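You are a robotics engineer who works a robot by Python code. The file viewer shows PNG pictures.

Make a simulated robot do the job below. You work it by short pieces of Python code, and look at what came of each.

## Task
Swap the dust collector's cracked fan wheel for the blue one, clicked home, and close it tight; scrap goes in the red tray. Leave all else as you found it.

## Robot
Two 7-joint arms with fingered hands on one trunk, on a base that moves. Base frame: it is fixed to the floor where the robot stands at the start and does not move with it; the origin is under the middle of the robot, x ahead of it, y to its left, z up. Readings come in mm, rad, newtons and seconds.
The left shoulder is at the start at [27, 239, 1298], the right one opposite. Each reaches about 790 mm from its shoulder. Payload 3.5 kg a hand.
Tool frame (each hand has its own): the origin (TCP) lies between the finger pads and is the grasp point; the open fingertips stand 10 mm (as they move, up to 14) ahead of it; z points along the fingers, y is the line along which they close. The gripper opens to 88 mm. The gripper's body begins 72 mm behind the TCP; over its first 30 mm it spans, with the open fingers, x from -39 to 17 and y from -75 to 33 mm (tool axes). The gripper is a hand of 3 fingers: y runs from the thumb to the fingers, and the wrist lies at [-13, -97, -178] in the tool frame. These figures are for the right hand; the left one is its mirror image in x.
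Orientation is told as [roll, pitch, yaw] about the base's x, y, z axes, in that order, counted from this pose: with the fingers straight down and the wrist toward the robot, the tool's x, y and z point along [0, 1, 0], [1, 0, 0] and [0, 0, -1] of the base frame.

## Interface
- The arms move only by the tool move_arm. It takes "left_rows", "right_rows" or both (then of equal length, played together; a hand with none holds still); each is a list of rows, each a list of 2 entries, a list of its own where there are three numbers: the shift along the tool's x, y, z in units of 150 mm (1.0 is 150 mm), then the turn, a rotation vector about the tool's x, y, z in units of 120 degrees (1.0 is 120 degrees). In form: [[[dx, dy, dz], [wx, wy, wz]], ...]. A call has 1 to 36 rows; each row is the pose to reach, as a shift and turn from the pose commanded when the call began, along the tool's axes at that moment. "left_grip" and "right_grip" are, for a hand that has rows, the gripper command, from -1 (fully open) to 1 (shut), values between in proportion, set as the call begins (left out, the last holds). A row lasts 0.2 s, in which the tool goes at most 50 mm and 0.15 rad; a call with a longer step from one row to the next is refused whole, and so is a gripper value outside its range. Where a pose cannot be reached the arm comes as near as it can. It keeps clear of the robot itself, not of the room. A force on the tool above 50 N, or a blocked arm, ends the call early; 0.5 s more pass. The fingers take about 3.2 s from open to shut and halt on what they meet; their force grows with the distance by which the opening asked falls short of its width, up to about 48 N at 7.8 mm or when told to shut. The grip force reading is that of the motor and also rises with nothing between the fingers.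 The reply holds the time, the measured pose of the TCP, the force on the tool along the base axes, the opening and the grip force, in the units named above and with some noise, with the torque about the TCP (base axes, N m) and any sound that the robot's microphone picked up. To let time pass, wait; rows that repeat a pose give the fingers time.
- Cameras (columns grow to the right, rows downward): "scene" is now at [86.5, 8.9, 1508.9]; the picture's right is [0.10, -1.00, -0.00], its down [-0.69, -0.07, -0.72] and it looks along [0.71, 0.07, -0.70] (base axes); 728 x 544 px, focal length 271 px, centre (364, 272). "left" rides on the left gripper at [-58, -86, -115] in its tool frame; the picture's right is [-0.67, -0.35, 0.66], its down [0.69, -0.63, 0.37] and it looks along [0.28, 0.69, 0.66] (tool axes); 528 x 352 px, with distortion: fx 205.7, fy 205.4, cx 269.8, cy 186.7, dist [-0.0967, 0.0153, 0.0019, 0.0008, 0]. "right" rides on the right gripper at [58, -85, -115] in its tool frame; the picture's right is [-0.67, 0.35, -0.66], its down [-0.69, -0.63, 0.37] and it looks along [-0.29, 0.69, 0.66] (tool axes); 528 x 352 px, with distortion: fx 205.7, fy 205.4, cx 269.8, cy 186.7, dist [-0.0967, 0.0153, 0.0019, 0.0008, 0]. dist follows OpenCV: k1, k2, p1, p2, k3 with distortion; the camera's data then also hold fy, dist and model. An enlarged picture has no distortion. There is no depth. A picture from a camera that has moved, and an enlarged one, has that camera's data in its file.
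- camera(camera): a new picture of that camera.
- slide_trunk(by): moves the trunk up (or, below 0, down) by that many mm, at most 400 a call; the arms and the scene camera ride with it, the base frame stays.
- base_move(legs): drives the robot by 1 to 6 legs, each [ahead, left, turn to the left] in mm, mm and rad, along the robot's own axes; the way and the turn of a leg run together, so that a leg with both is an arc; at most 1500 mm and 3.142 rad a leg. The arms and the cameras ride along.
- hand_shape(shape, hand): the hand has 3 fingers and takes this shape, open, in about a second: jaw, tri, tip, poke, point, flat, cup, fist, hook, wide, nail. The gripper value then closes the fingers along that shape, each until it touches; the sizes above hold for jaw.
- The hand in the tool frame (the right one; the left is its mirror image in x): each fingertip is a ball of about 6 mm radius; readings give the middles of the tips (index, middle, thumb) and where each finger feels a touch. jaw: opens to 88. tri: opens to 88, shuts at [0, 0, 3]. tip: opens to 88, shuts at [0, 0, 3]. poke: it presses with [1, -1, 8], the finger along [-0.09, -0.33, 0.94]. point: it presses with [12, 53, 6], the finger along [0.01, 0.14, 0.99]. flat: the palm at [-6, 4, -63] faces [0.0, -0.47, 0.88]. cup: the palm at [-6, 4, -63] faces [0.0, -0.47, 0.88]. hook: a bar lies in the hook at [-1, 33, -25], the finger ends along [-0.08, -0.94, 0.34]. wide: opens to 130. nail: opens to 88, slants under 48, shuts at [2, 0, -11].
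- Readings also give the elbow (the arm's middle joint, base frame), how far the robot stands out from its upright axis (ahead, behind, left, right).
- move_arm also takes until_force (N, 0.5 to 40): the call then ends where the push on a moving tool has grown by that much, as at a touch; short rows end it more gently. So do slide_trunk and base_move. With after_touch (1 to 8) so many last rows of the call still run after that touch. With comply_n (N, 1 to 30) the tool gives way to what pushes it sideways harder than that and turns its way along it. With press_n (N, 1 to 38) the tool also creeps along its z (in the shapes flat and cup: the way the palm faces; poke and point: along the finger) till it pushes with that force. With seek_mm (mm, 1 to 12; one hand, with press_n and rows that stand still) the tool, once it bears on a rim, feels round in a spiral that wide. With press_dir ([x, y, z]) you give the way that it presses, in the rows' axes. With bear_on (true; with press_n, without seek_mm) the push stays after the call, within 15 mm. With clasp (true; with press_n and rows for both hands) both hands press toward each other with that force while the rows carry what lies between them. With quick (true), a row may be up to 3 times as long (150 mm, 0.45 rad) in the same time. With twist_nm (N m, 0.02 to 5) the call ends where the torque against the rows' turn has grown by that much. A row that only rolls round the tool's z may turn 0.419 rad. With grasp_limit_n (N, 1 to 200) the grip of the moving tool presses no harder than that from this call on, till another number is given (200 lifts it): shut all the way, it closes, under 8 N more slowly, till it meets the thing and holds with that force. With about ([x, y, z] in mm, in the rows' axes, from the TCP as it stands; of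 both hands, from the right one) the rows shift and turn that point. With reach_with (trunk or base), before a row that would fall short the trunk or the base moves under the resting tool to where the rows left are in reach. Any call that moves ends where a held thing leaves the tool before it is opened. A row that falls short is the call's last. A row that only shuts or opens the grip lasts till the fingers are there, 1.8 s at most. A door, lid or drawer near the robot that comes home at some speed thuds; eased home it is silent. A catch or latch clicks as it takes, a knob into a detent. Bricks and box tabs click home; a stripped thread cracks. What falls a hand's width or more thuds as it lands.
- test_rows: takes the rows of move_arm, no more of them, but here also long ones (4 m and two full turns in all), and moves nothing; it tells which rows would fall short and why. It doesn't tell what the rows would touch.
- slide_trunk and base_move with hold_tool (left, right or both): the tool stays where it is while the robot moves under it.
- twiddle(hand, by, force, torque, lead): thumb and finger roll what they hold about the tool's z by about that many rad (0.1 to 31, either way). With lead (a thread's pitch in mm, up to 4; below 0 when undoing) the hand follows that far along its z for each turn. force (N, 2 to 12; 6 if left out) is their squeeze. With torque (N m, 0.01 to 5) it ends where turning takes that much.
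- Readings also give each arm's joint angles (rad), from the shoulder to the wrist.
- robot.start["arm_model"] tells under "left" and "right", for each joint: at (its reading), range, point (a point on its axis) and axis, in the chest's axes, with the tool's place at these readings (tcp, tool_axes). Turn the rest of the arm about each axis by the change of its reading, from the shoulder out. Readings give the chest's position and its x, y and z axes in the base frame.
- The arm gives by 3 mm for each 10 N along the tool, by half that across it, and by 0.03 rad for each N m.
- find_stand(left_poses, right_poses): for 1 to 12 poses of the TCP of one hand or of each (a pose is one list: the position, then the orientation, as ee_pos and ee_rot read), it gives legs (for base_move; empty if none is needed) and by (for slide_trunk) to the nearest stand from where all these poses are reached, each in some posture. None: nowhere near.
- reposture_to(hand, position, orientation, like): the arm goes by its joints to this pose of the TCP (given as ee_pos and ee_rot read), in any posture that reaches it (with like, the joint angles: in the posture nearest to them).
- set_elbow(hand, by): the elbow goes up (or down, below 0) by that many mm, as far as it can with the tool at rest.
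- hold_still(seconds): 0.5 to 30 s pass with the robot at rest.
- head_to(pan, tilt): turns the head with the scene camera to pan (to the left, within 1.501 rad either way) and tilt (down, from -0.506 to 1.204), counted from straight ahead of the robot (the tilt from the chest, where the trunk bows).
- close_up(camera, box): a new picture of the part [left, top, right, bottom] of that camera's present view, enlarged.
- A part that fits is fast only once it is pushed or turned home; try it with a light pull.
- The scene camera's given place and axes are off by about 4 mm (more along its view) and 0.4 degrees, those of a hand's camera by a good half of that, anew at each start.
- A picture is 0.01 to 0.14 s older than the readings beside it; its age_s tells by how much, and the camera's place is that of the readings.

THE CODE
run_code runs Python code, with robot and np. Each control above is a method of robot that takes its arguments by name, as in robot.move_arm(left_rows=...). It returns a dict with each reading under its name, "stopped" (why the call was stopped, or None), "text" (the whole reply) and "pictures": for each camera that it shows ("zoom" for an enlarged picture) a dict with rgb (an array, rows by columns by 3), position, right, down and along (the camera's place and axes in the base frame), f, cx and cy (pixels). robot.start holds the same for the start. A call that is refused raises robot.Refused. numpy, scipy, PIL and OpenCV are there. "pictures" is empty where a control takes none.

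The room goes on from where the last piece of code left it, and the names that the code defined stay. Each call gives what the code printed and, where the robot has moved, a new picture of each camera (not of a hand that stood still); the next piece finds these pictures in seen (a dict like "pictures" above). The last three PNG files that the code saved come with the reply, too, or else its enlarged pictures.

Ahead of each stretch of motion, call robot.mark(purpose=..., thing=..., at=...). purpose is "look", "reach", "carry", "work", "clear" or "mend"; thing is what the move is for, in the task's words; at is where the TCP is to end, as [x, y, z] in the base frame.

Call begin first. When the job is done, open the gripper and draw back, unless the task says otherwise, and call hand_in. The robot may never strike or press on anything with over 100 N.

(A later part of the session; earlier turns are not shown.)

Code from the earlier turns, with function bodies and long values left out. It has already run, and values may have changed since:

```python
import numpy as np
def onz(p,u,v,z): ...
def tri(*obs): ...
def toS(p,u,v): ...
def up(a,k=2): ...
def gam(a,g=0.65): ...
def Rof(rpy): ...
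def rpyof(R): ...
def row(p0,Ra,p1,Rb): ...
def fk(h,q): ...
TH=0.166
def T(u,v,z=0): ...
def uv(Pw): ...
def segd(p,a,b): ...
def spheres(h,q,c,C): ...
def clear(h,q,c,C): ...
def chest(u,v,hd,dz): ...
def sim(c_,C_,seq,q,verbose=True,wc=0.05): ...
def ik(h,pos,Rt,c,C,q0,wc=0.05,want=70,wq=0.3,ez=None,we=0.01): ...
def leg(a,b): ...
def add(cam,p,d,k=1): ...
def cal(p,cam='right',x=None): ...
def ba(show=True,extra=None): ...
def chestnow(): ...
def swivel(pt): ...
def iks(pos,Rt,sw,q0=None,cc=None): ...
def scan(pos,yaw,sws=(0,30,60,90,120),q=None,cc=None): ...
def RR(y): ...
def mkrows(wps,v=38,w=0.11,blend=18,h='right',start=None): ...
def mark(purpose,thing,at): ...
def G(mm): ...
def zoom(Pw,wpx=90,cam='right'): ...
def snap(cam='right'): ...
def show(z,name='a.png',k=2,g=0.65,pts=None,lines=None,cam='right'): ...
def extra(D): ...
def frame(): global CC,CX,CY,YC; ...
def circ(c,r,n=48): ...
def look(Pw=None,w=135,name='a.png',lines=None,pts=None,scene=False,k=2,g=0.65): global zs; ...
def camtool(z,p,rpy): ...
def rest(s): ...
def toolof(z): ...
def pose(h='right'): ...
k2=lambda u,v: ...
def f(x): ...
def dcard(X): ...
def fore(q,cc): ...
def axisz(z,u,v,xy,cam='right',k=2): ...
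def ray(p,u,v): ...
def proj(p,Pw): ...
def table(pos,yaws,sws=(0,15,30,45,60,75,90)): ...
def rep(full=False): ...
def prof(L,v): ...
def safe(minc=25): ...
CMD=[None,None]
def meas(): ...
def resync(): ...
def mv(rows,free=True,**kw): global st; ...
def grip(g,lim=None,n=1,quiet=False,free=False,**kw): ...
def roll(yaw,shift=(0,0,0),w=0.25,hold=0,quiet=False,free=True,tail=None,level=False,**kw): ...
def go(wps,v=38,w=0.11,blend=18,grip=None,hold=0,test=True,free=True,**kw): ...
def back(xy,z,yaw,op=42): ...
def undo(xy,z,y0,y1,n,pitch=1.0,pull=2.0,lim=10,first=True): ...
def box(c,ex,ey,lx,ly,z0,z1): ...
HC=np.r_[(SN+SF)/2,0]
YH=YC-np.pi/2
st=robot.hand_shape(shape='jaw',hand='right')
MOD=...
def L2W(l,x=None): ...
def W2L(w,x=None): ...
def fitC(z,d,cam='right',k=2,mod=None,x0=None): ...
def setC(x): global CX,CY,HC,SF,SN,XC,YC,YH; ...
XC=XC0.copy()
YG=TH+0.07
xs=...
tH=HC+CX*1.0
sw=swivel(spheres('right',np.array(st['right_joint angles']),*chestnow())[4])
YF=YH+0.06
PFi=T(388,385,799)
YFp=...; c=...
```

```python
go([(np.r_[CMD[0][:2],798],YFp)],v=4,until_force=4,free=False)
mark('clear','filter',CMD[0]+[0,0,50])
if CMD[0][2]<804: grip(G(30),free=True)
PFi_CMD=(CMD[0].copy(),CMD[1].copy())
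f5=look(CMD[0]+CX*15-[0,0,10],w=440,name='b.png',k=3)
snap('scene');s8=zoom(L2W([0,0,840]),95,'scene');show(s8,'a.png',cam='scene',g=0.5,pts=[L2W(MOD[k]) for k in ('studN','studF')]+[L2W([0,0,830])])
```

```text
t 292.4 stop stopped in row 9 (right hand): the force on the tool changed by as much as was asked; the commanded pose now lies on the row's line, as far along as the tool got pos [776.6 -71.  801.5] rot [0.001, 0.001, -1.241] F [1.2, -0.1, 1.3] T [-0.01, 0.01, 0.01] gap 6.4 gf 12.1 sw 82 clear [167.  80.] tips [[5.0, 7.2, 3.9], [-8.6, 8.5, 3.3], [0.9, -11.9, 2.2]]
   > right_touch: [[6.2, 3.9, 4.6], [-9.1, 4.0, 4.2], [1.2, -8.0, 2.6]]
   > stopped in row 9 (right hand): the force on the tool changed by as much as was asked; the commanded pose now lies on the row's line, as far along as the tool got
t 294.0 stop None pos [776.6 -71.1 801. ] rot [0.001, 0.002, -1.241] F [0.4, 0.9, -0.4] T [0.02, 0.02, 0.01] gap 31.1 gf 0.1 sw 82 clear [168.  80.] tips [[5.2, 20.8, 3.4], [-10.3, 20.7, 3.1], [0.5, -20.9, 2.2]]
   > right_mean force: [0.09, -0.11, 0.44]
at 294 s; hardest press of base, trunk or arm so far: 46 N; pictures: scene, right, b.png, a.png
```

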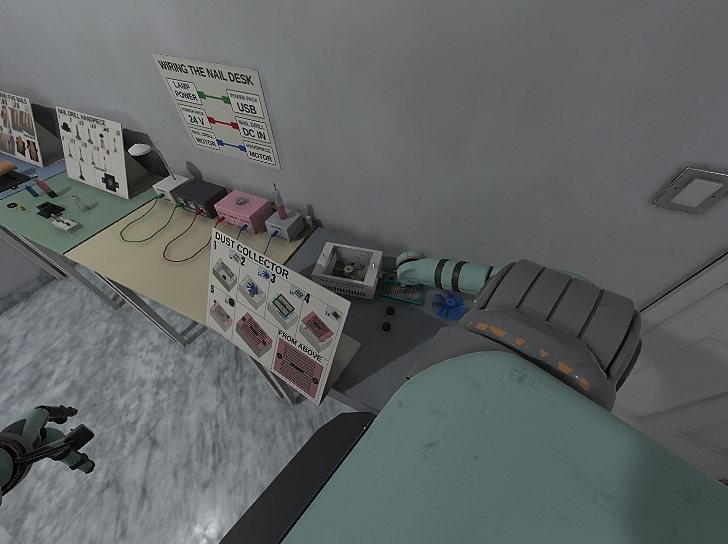

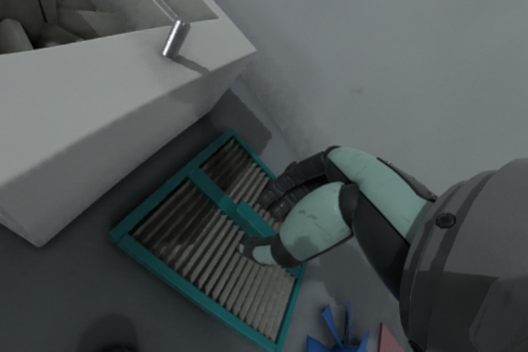

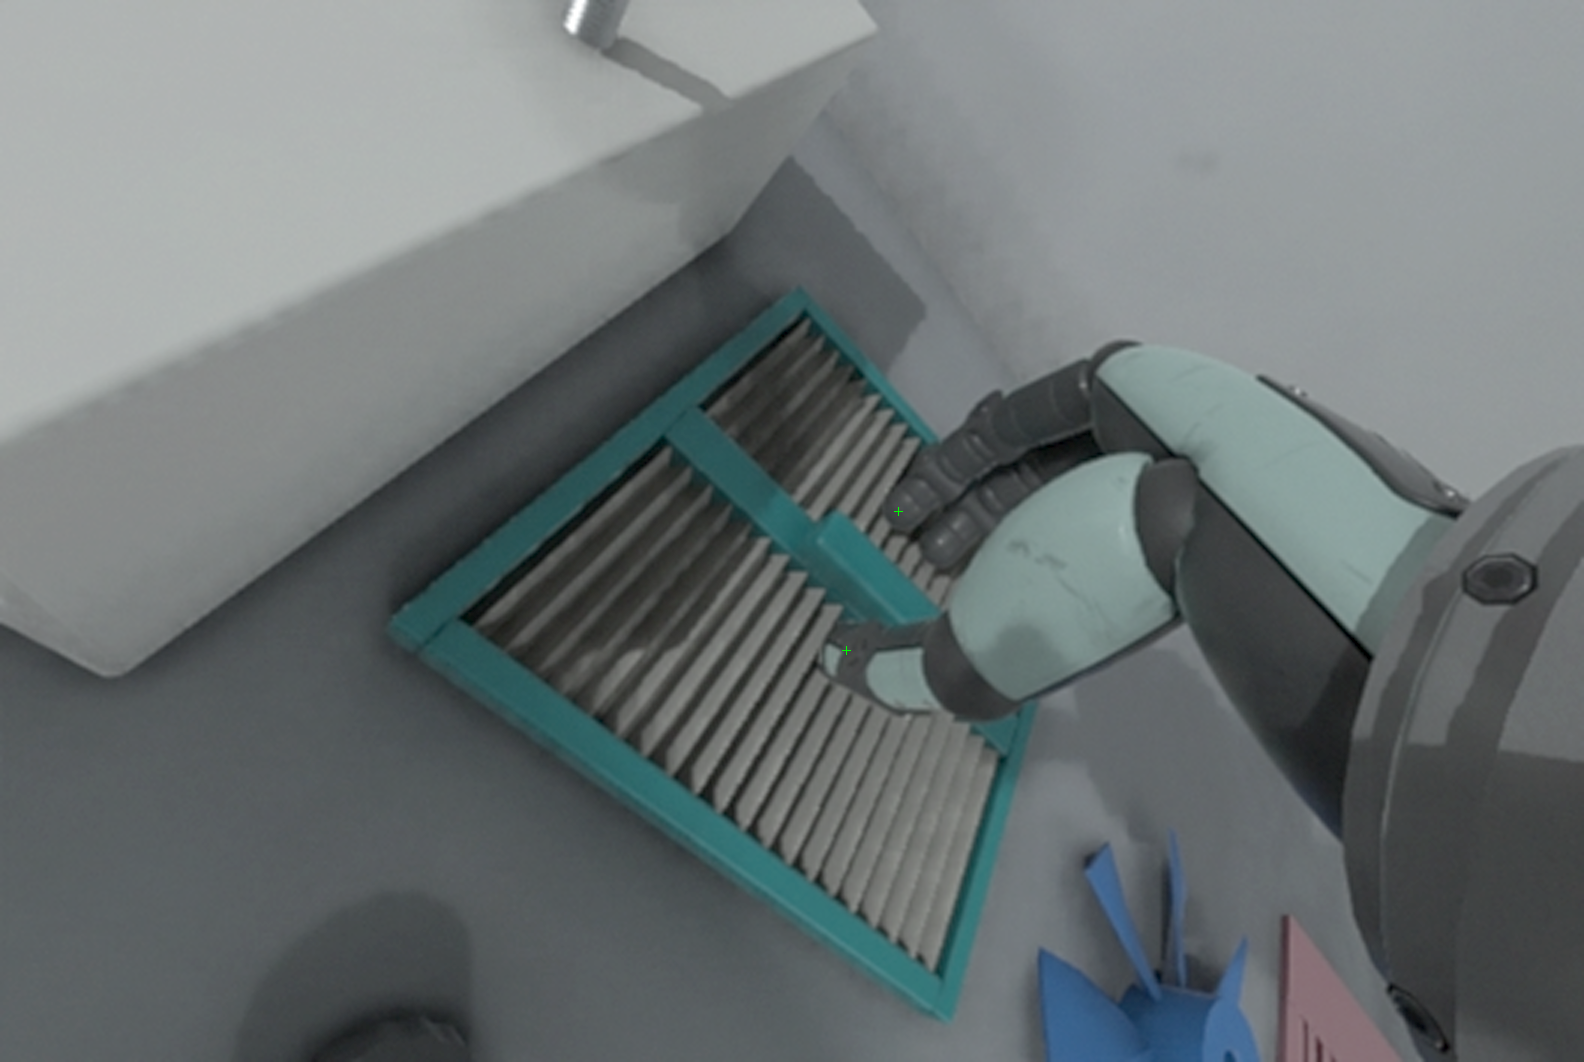

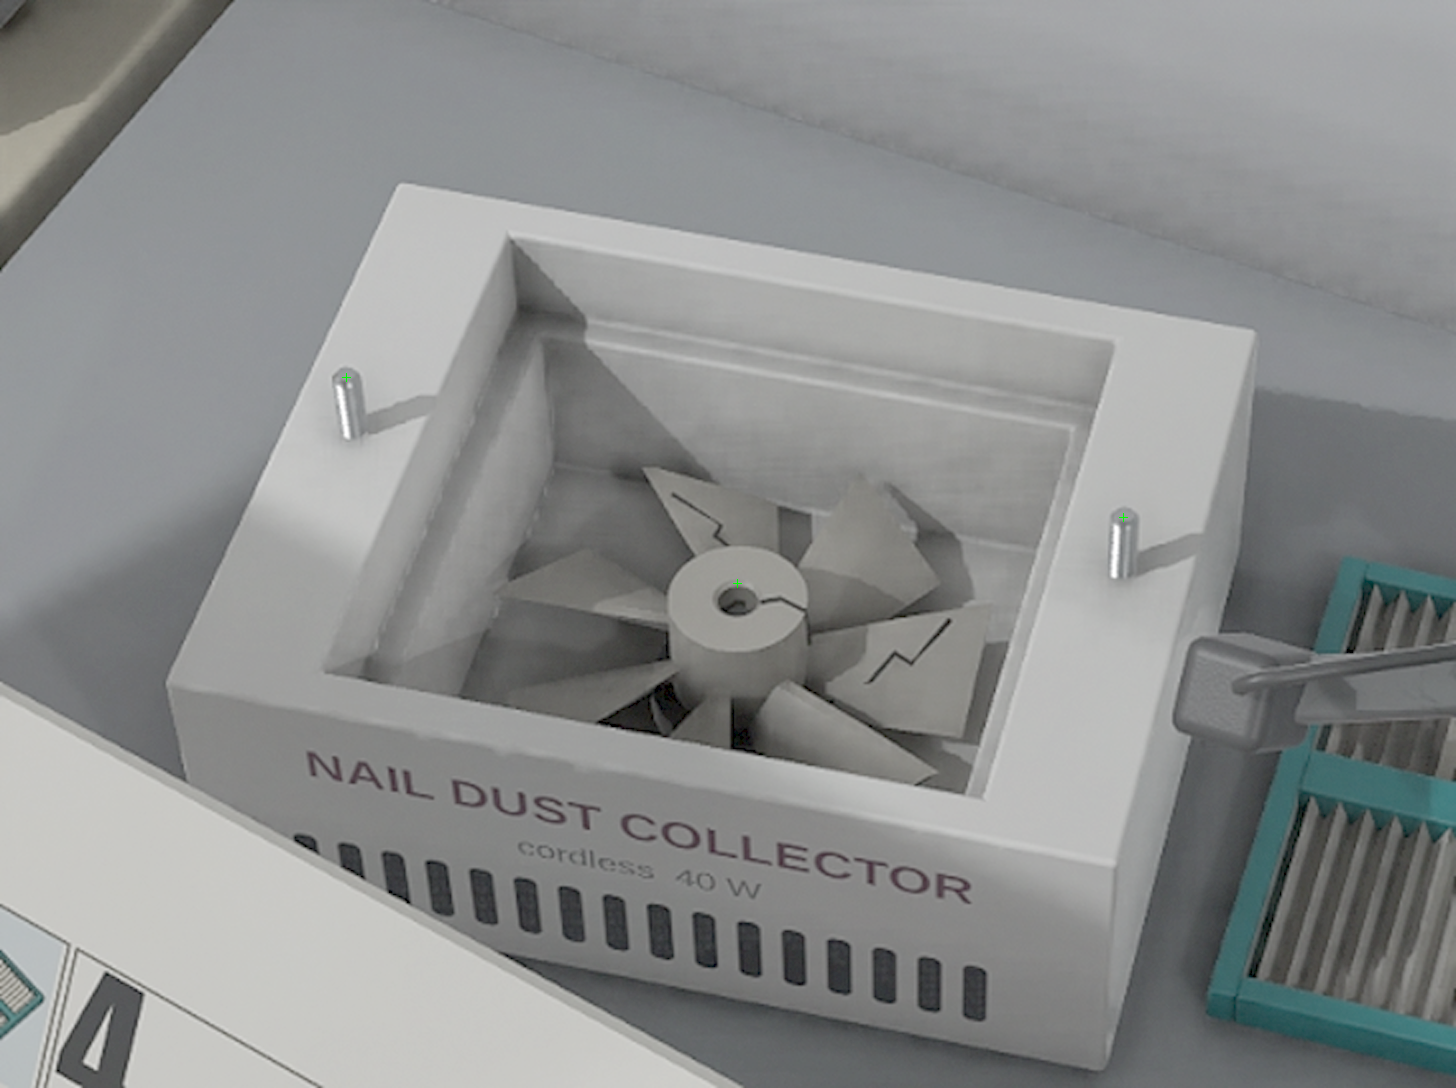

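```python
xs=fitC(s8,{'hFR':(400,182),'hNR':(1257,331),'hFL':(166,682),'hNL':(1113,862),'studF':(347,376),'studN':(1124,516)},'scene');setC(xs)
HT=axisz(s8,737,598,XC[:2],'scene');print('hub top',HT,W2L(HT));ZH=HT[2]
FM={'FL':(66.6,62.6,790.6),'FR':(66.6,-62.6,790.6),'NL':(-66.6,62.6,790.6),'iFL':(60.3,56.5,790.6),'iFR':(60.3,-56.5,790.6),'iNL':(-60.3,56.5,790.6)}
XF=fitC(f5,{'FR':(801,285),'iFL':(456,617),'iFR':(803,310),'iNL':(940,985)},k=3,mod=FM,x0=[776,-70,0.3])
YW=0.15
RW=Rof([0,0,YW]);tW=HC+RW@np.array([1.2,0,0])+[0,0,ZH-1.5]
mark('reach','cracked fan wheel',tW)
c=CMD[0].copy()
go([(c+[0,0,60],YFp),(c+[12,5,110],YFp+0.15),(np.r_[tW[:2]-[25,10],908],YW-0.1),(np.r_[tW[:2],880],YW),(tW+[0,0,24],YW)],v=34,blend=14,grip=G(48));safe()
w0=look(HT+[0,0,8],w=190,name='b.png',k=2,g=0.55,lines=[circ(np.r_[XC[:2],ZH],15)],scene=True)
```

```text
scene [948.2   2.3] 0.3577 [-2.2  0.2  3.1  0.1 -3.6 -3.5  4.1  0.1 -0.6  1.2 -1.   1.1]
hub top [948.2   2.4 825.2] [  0.1   0.  825.2]
right [775.5 -68.4] 0.2961 [-2.3  3.5  0.3  0.5  0.5  4.2 -3.6 -3.8]
t 298.2 stop None pos [947.8   5.1 846.4] rot [-0.003, -0.0, 0.147] F [-0.4, 0.8, 0.7] T [0.0, 0.01, 0.0] gap 46.7 gf 0.1 sw 86 clear [172. 132.] tips [[4.5, 30.7, 2.9], [-10.0, 29.6, 2.6], [0.4, -30.4, 2.4]]
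at 298 s; hardest press of base, trunk or arm so far: 46 N; pictures: scene, right, b.png, s.png
```

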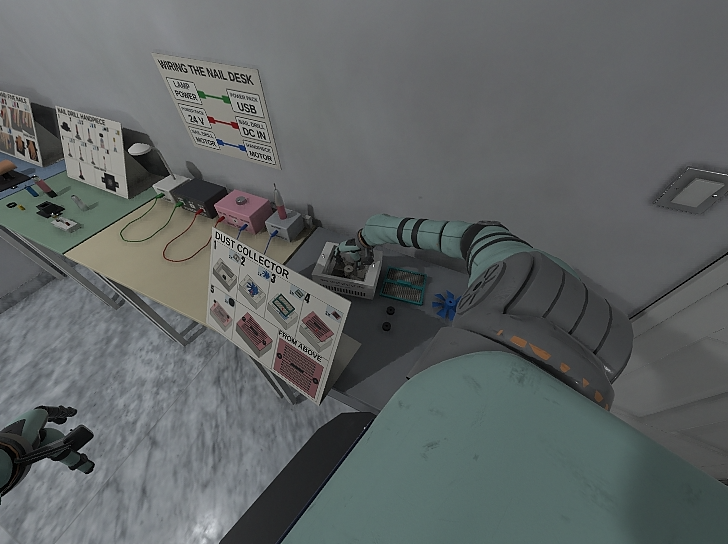

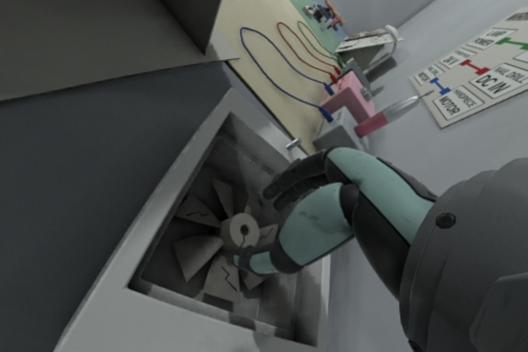

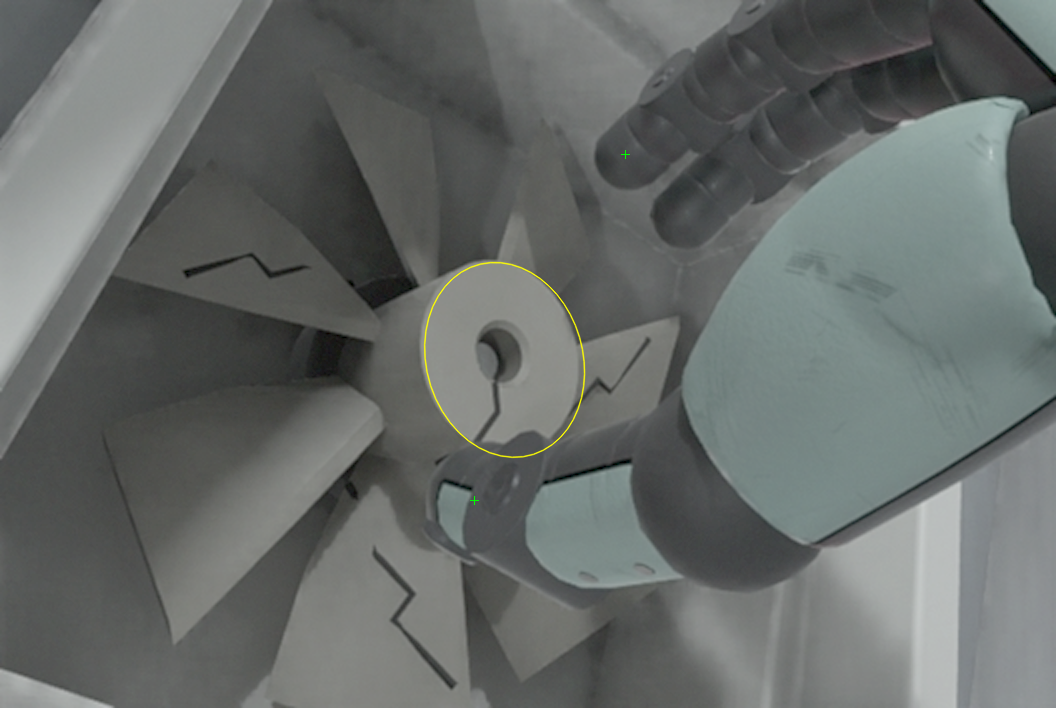

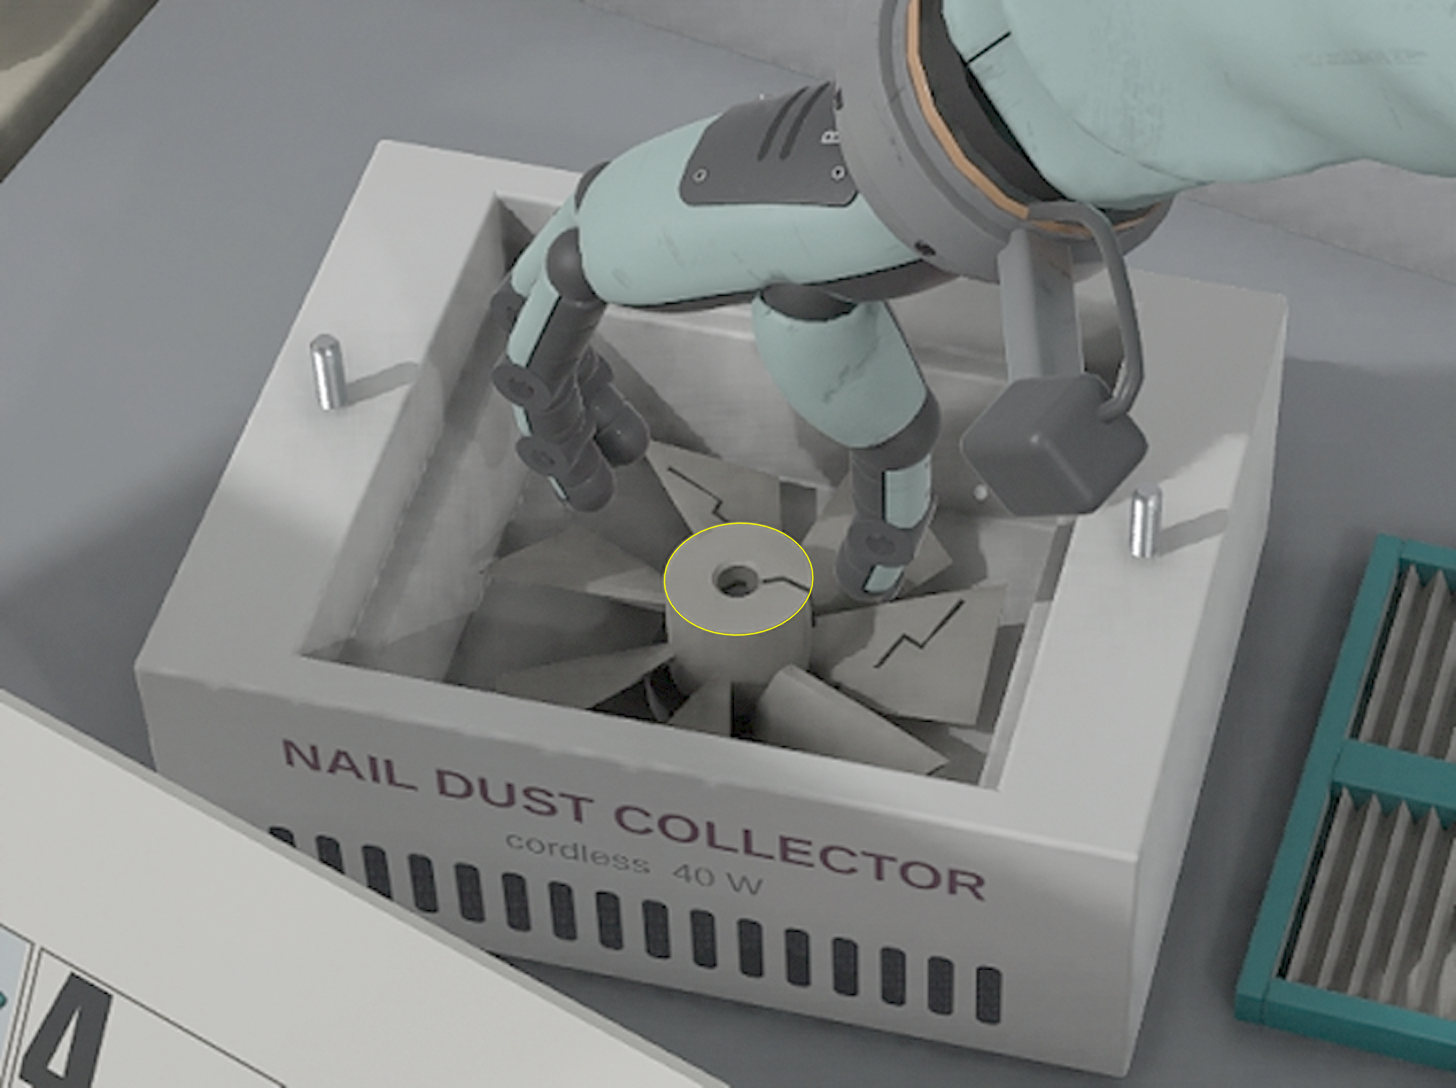

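```python
wS=zs
tW[2]=822.8
go([(tW,YW)],v=4,until_force=2)
grip(1,lim=30,n=2)
WH_CMD=(CMD[0].copy(),CMD[1].copy());WH_MEAS=meas()
w1=look(HT,w=190,name='a.png',k=2,g=0.55,lines=[circ(np.r_[XC[:2],ZH],15)])
mark('work','cracked fan wheel',CMD[0]+[0,0,10])
go([(CMD[0]+[0,0,9],None)],v=1.5,until_force=20,hold=2,free=False)
w2=look(HT,w=190,name='b.png',k=2,g=0.55,lines=[circ(np.r_[XC[:2],ZH],15)]+box(HC,CX,CY,195.2,148.2,856.8,856.8),scene=True)
```

```text
t 300.5 stop None pos [947.7   2.8 822.3] rot [-0.003, -0.001, 0.15] F [-0.6, -0.3, -0.5] T [-0.03, -0.04, -0.01] gap 46.7 gf 0.0 sw 83 clear [166. 132.] tips [[4.5, 30.7, 2.9], [-10.0, 29.6, 2.6], [0.4, -30.4, 2.4]]
t 302.6 stop None pos [947.3   7.7 822.5] rot [0.003, 0.001, 0.157] F [-2.8, 5.8, -0.6] T [0.0, -0.08, 0.14] gap 18.4 gf 29.8 sw 83 clear [164. 134.] tips [[9.6, 10.1, 1.3], [-10.9, 17.9, 2.9], [-2.1, -14.4, 0.7]]
   > right_mean force: [-0.81, 0.93, 0.03]
   > right_touch: [[7.2, 9.7, 2.8], [-10.8, 15.1, 3.3], [-3.6, -10.9, 1.8]]
t 305.5 stop None pos [950.1   6.  833.3] rot [-0.0, -0.003, 0.153] F [2.2, 7.4, -1.8] T [0.02, 0.02, 0.02] gap 9.9 gf 30.0 sw 84 clear [168. 134.] tips [[3.9, -1.0, -0.9], [-12.1, 16.9, 4.0], [3.9, -4.7, 1.1]]
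   > right_mean force: [1.47, 5.18, -2.33]
   > right_touch: [-, [-12.3, 16.4, 3.6], [2.4, -3.7, 0.9]]
   > heard: pop
at 306 s; hardest press of base, trunk or arm so far: 46 N; pictures: scene, right, a.png, b.png, s.png
```

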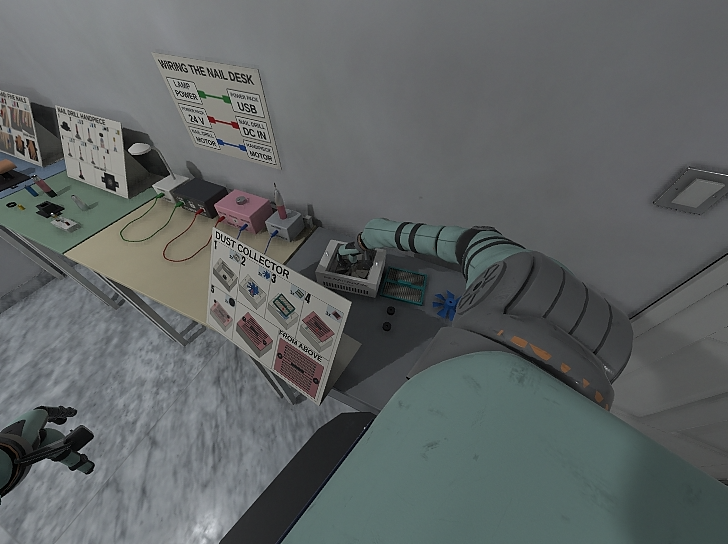

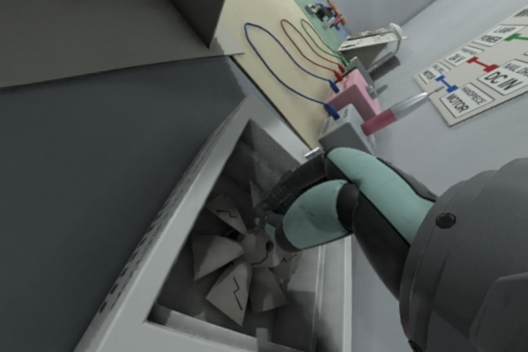

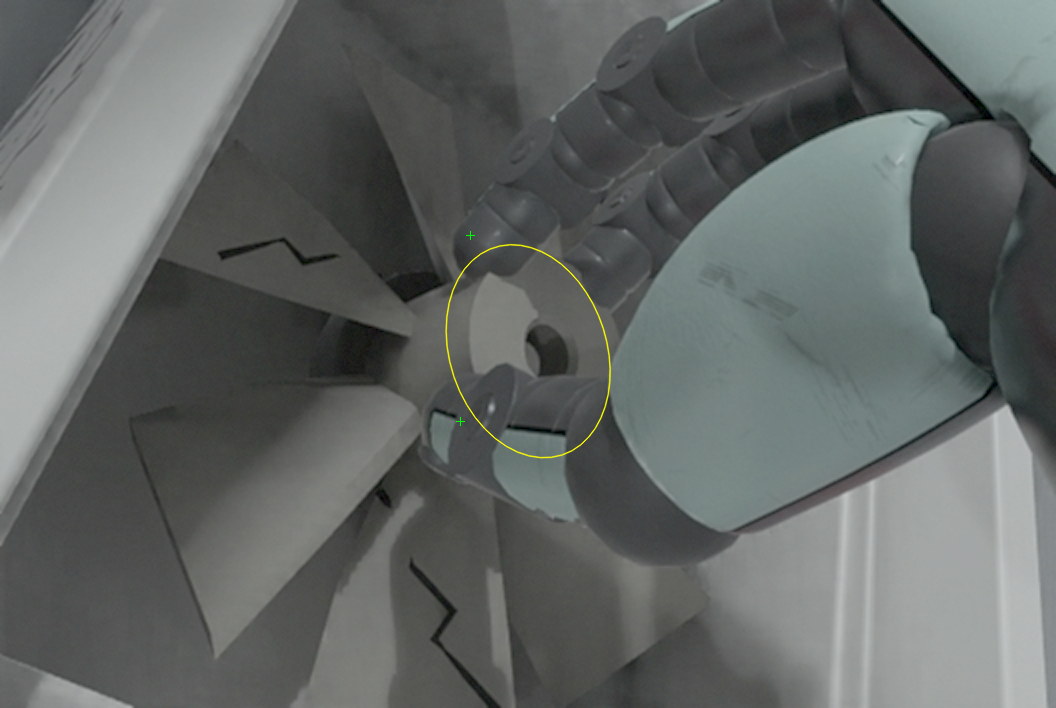

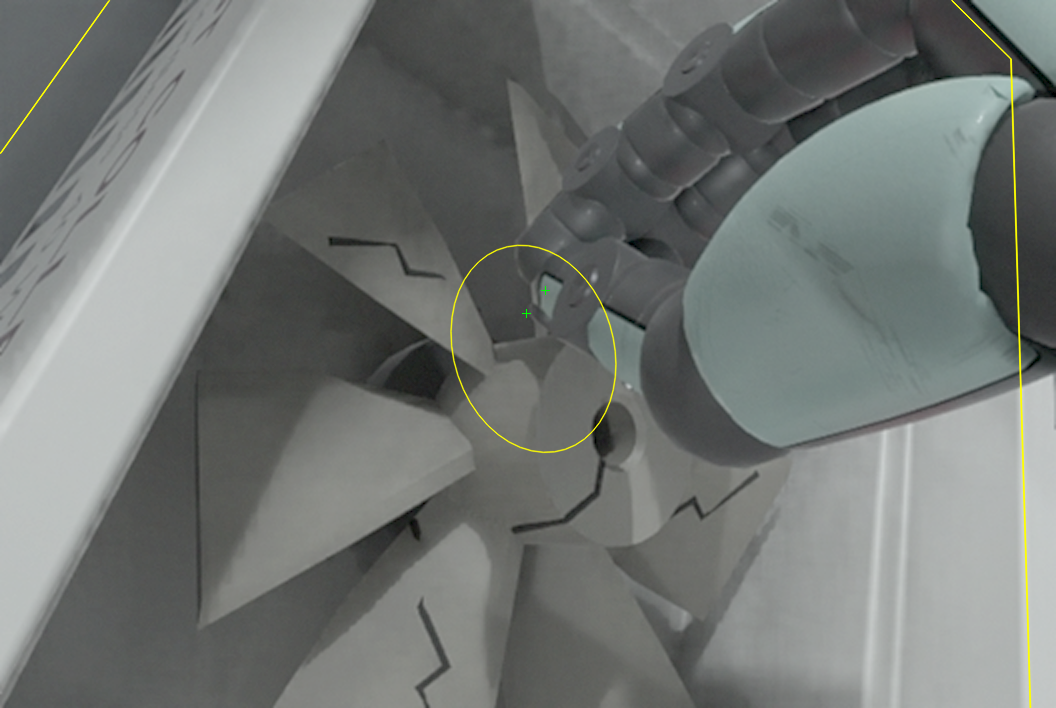

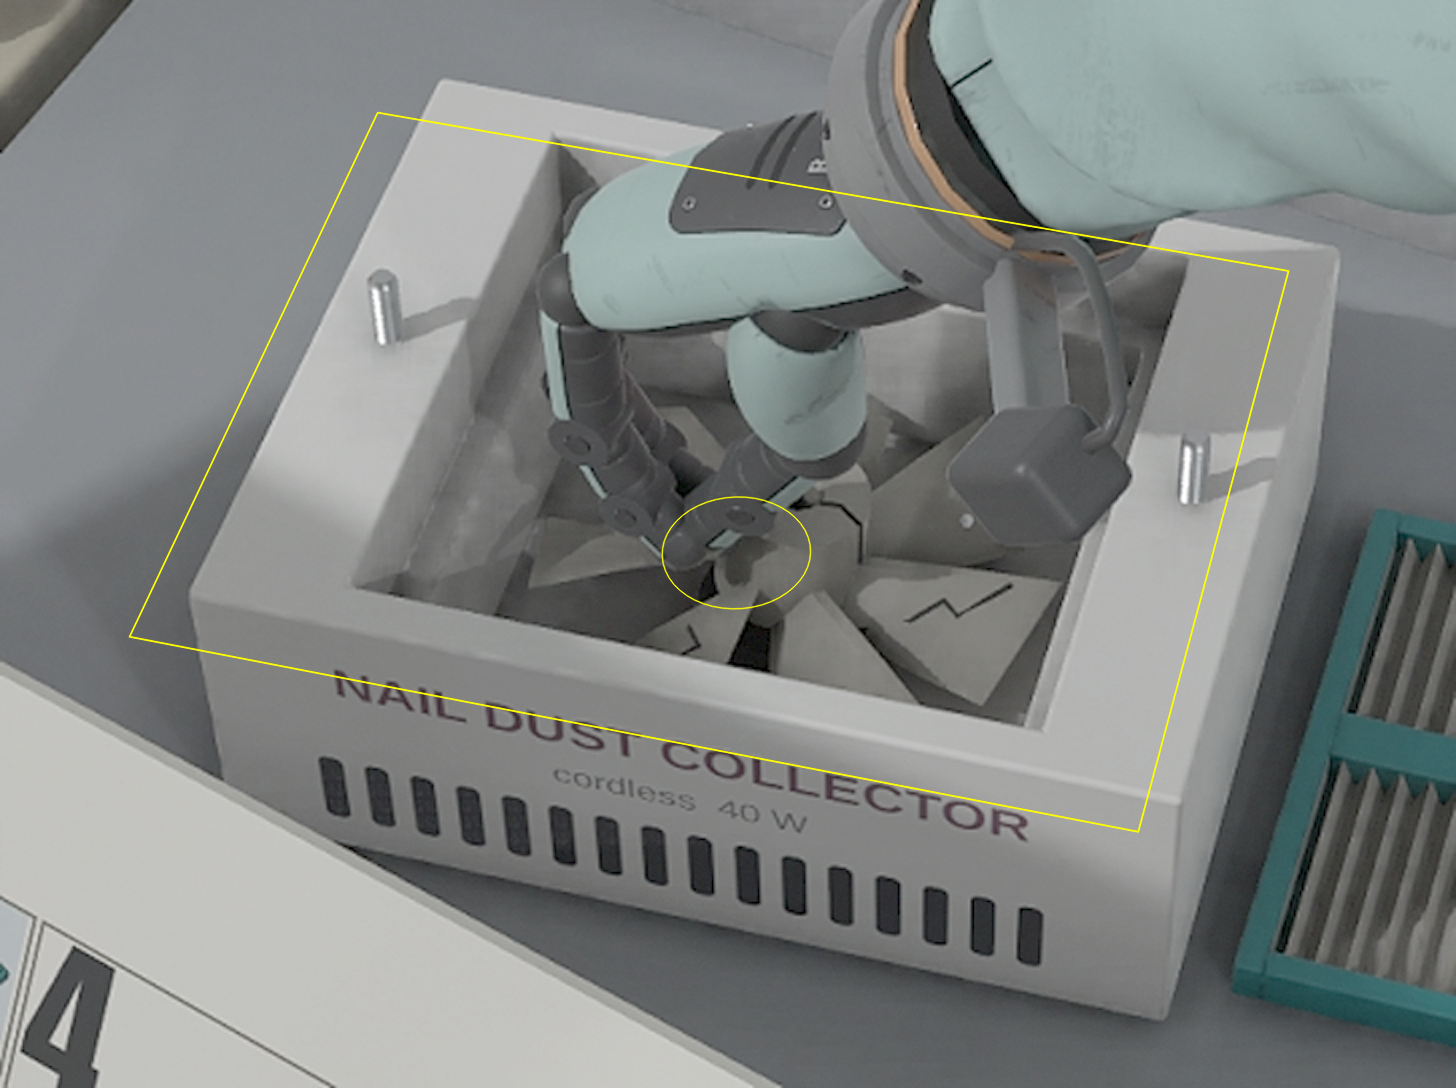

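```python
mark('mend','cracked fan wheel',CMD[0]+CMD[1]@np.array([5,0,0]))
go([(CMD[0]+CMD[1]@np.array([5,0,0]),None)],grip=G(54),hold=9)
snap('scene');s9=zoom(L2W([-10,-10,840]),95,'scene');show(s9,'a.png',cam='scene',g=0.5)
w3=look(HT,w=300,name='b.png',k=3,g=0.55)
```

```text
t 308.2 stop None pos [947.8   8.8 831.3] rot [-0.003, 0.002, 0.149] F [0.3, 0.1, -0.2] T [0.0, 0.01, -0.03] gap 53.8 gf 0.1 sw 85 clear [167. 135.] tips [[5.2, 33.2, 4.1], [-8.1, 33.1, 4.3], [0.0, -34.1, 2.8]]
   > right_mean force: [0.14, 0.11, 0.12]
at 308 s; hardest press of base, trunk or arm so far: 46 N; pictures: scene, right, a.png, b.png
```

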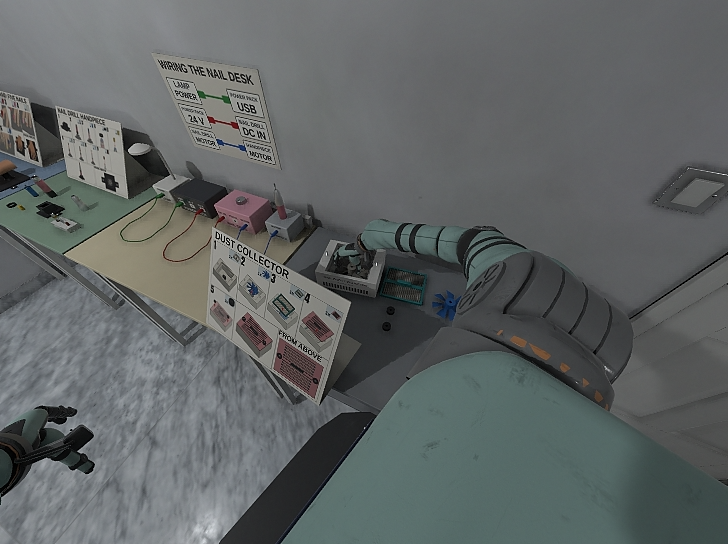

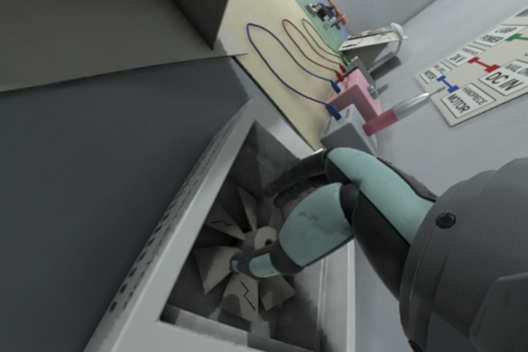

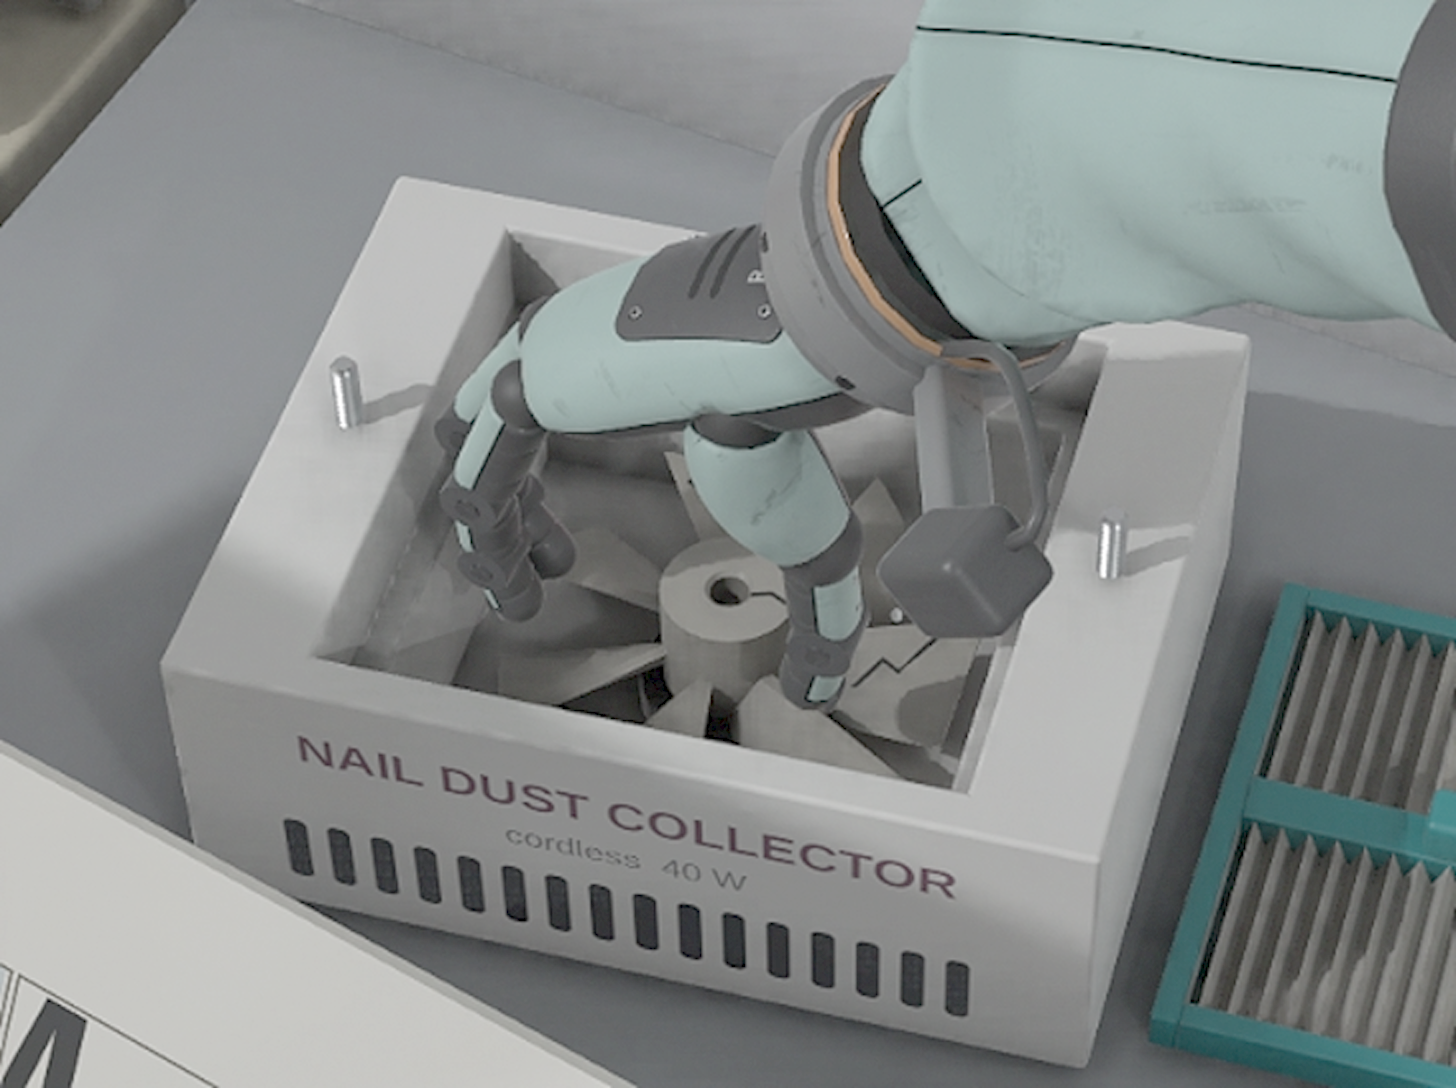

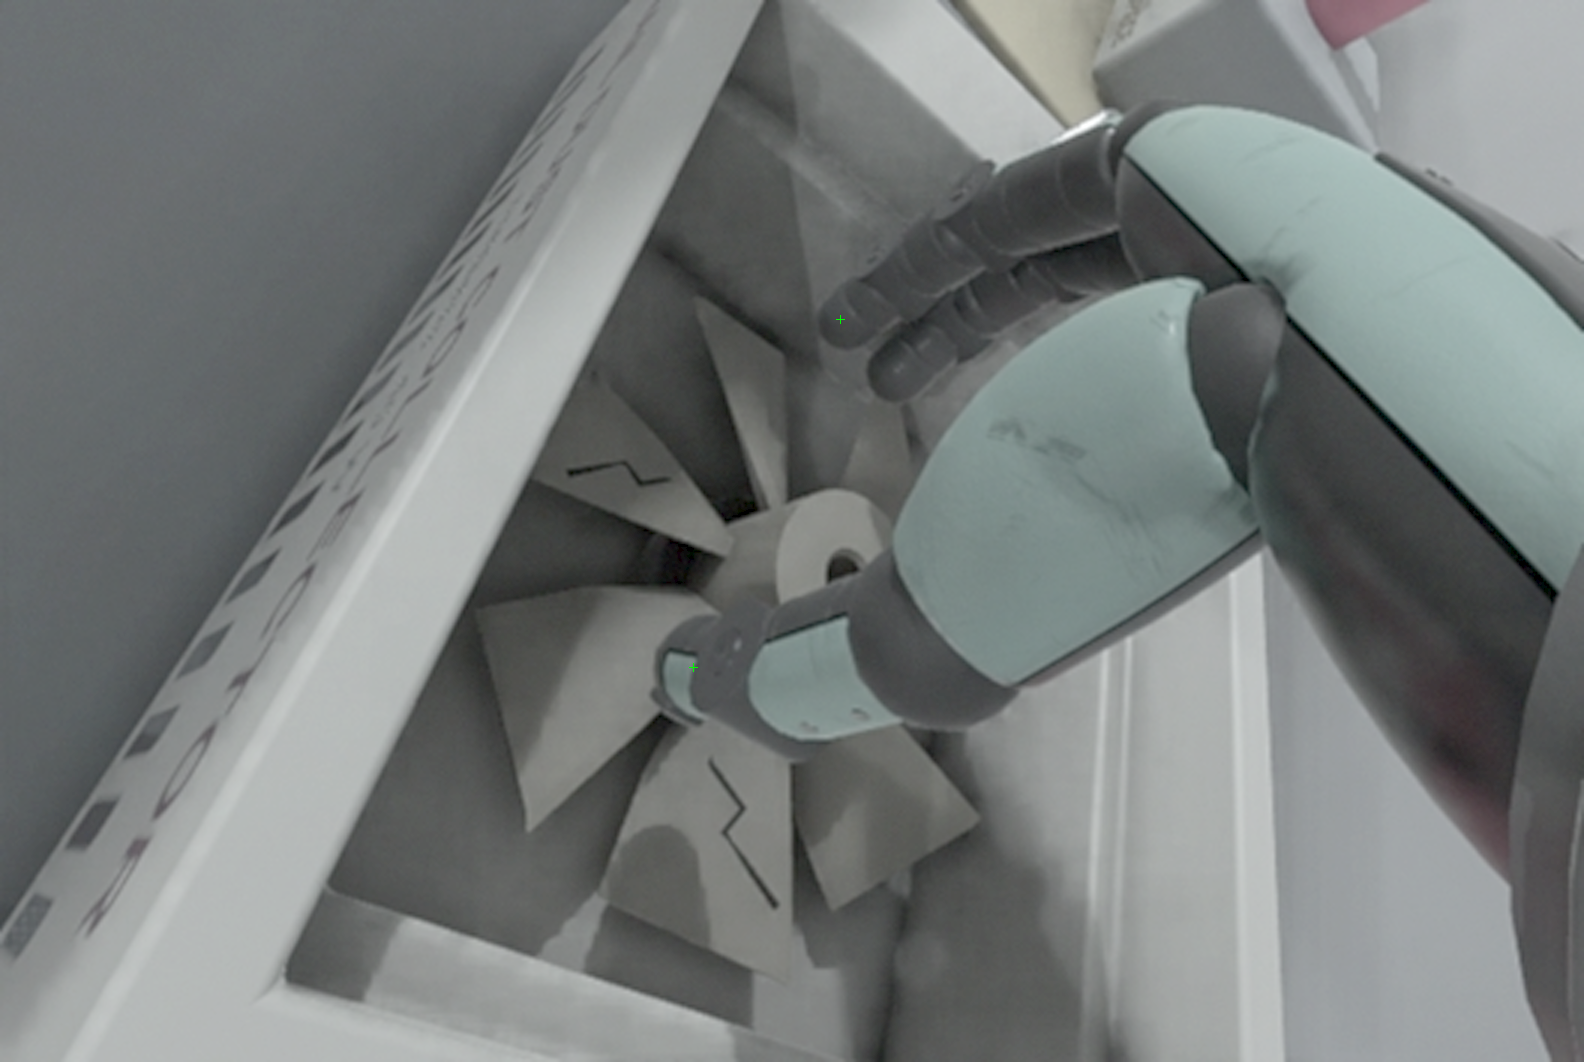

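```python
xs=fitC(s9,{'hFR':(399,175),'hNR':(1250,337),'hFL':(160,666),'hNL':(1098,860),'studF':(344,364),'studN':(1112,517)},'scene');setC(xs)
HT2=axisz(s9,728,591,XC[:2],'scene');print('hub top',HT2,W2L(HT2))
tW=HC+RW@np.array([1.0,0,0])+[0,0,HT2[2]-2.4]
mark('reach','cracked fan wheel',tW)
go([(np.r_[tW[:2],831],YW),(tW,YW)],v=5,blend=3,until_force=2.5,grip=G(46))
grip(1,lim=8,n=2)
w4=look(HT2,w=190,name='a.png',k=2,g=0.55,lines=[circ(np.r_[XC[:2],HT2[2]],15)],scene=True)
```

```text
scene [944.5 -10.5] 0.3364 [-1.1  0.7  2.7 -0.7 -4.  -4.   2.5 -0.4 -0.6  3.   0.6  0.6]
hub top [944.5 -10.6 826. ] [ -0.  -0. 826.]
t 310.0 stop None pos [944.6 -11.  822.6] rot [-0.001, 0.002, 0.15] F [-0.2, 0.4, -0.2] T [-0.04, 0.02, -0.01] gap 46.7 gf 0.0 sw 83 clear [181. 117.] tips [[5.2, 28.7, 3.0], [-9.0, 30.6, 4.0], [0.6, -29.6, 3.6]]
t 311.7 stop None pos [944.9 -10.8 822.5] rot [-0.001, 0.002, 0.149] F [0.6, 0.6, 0.0] T [0.0, -0.03, -0.01] gap 22.6 gf 6.1 sw 83 clear [181. 118.] tips [[4.6, 16.3, 3.8], [-9.0, 16.5, 4.9], [0.7, -19.2, 2.1]]
   > right_mean force: [0.68, 0.18, -0.1]
   > right_touch: [[4.0, 13.2, 2.6], [-8.5, 12.8, 3.8], [-0.7, -15.3, 2.6]]
at 312 s; hardest press of base, trunk or arm so far: 46 N; pictures: scene, right, a.png, s.png
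```

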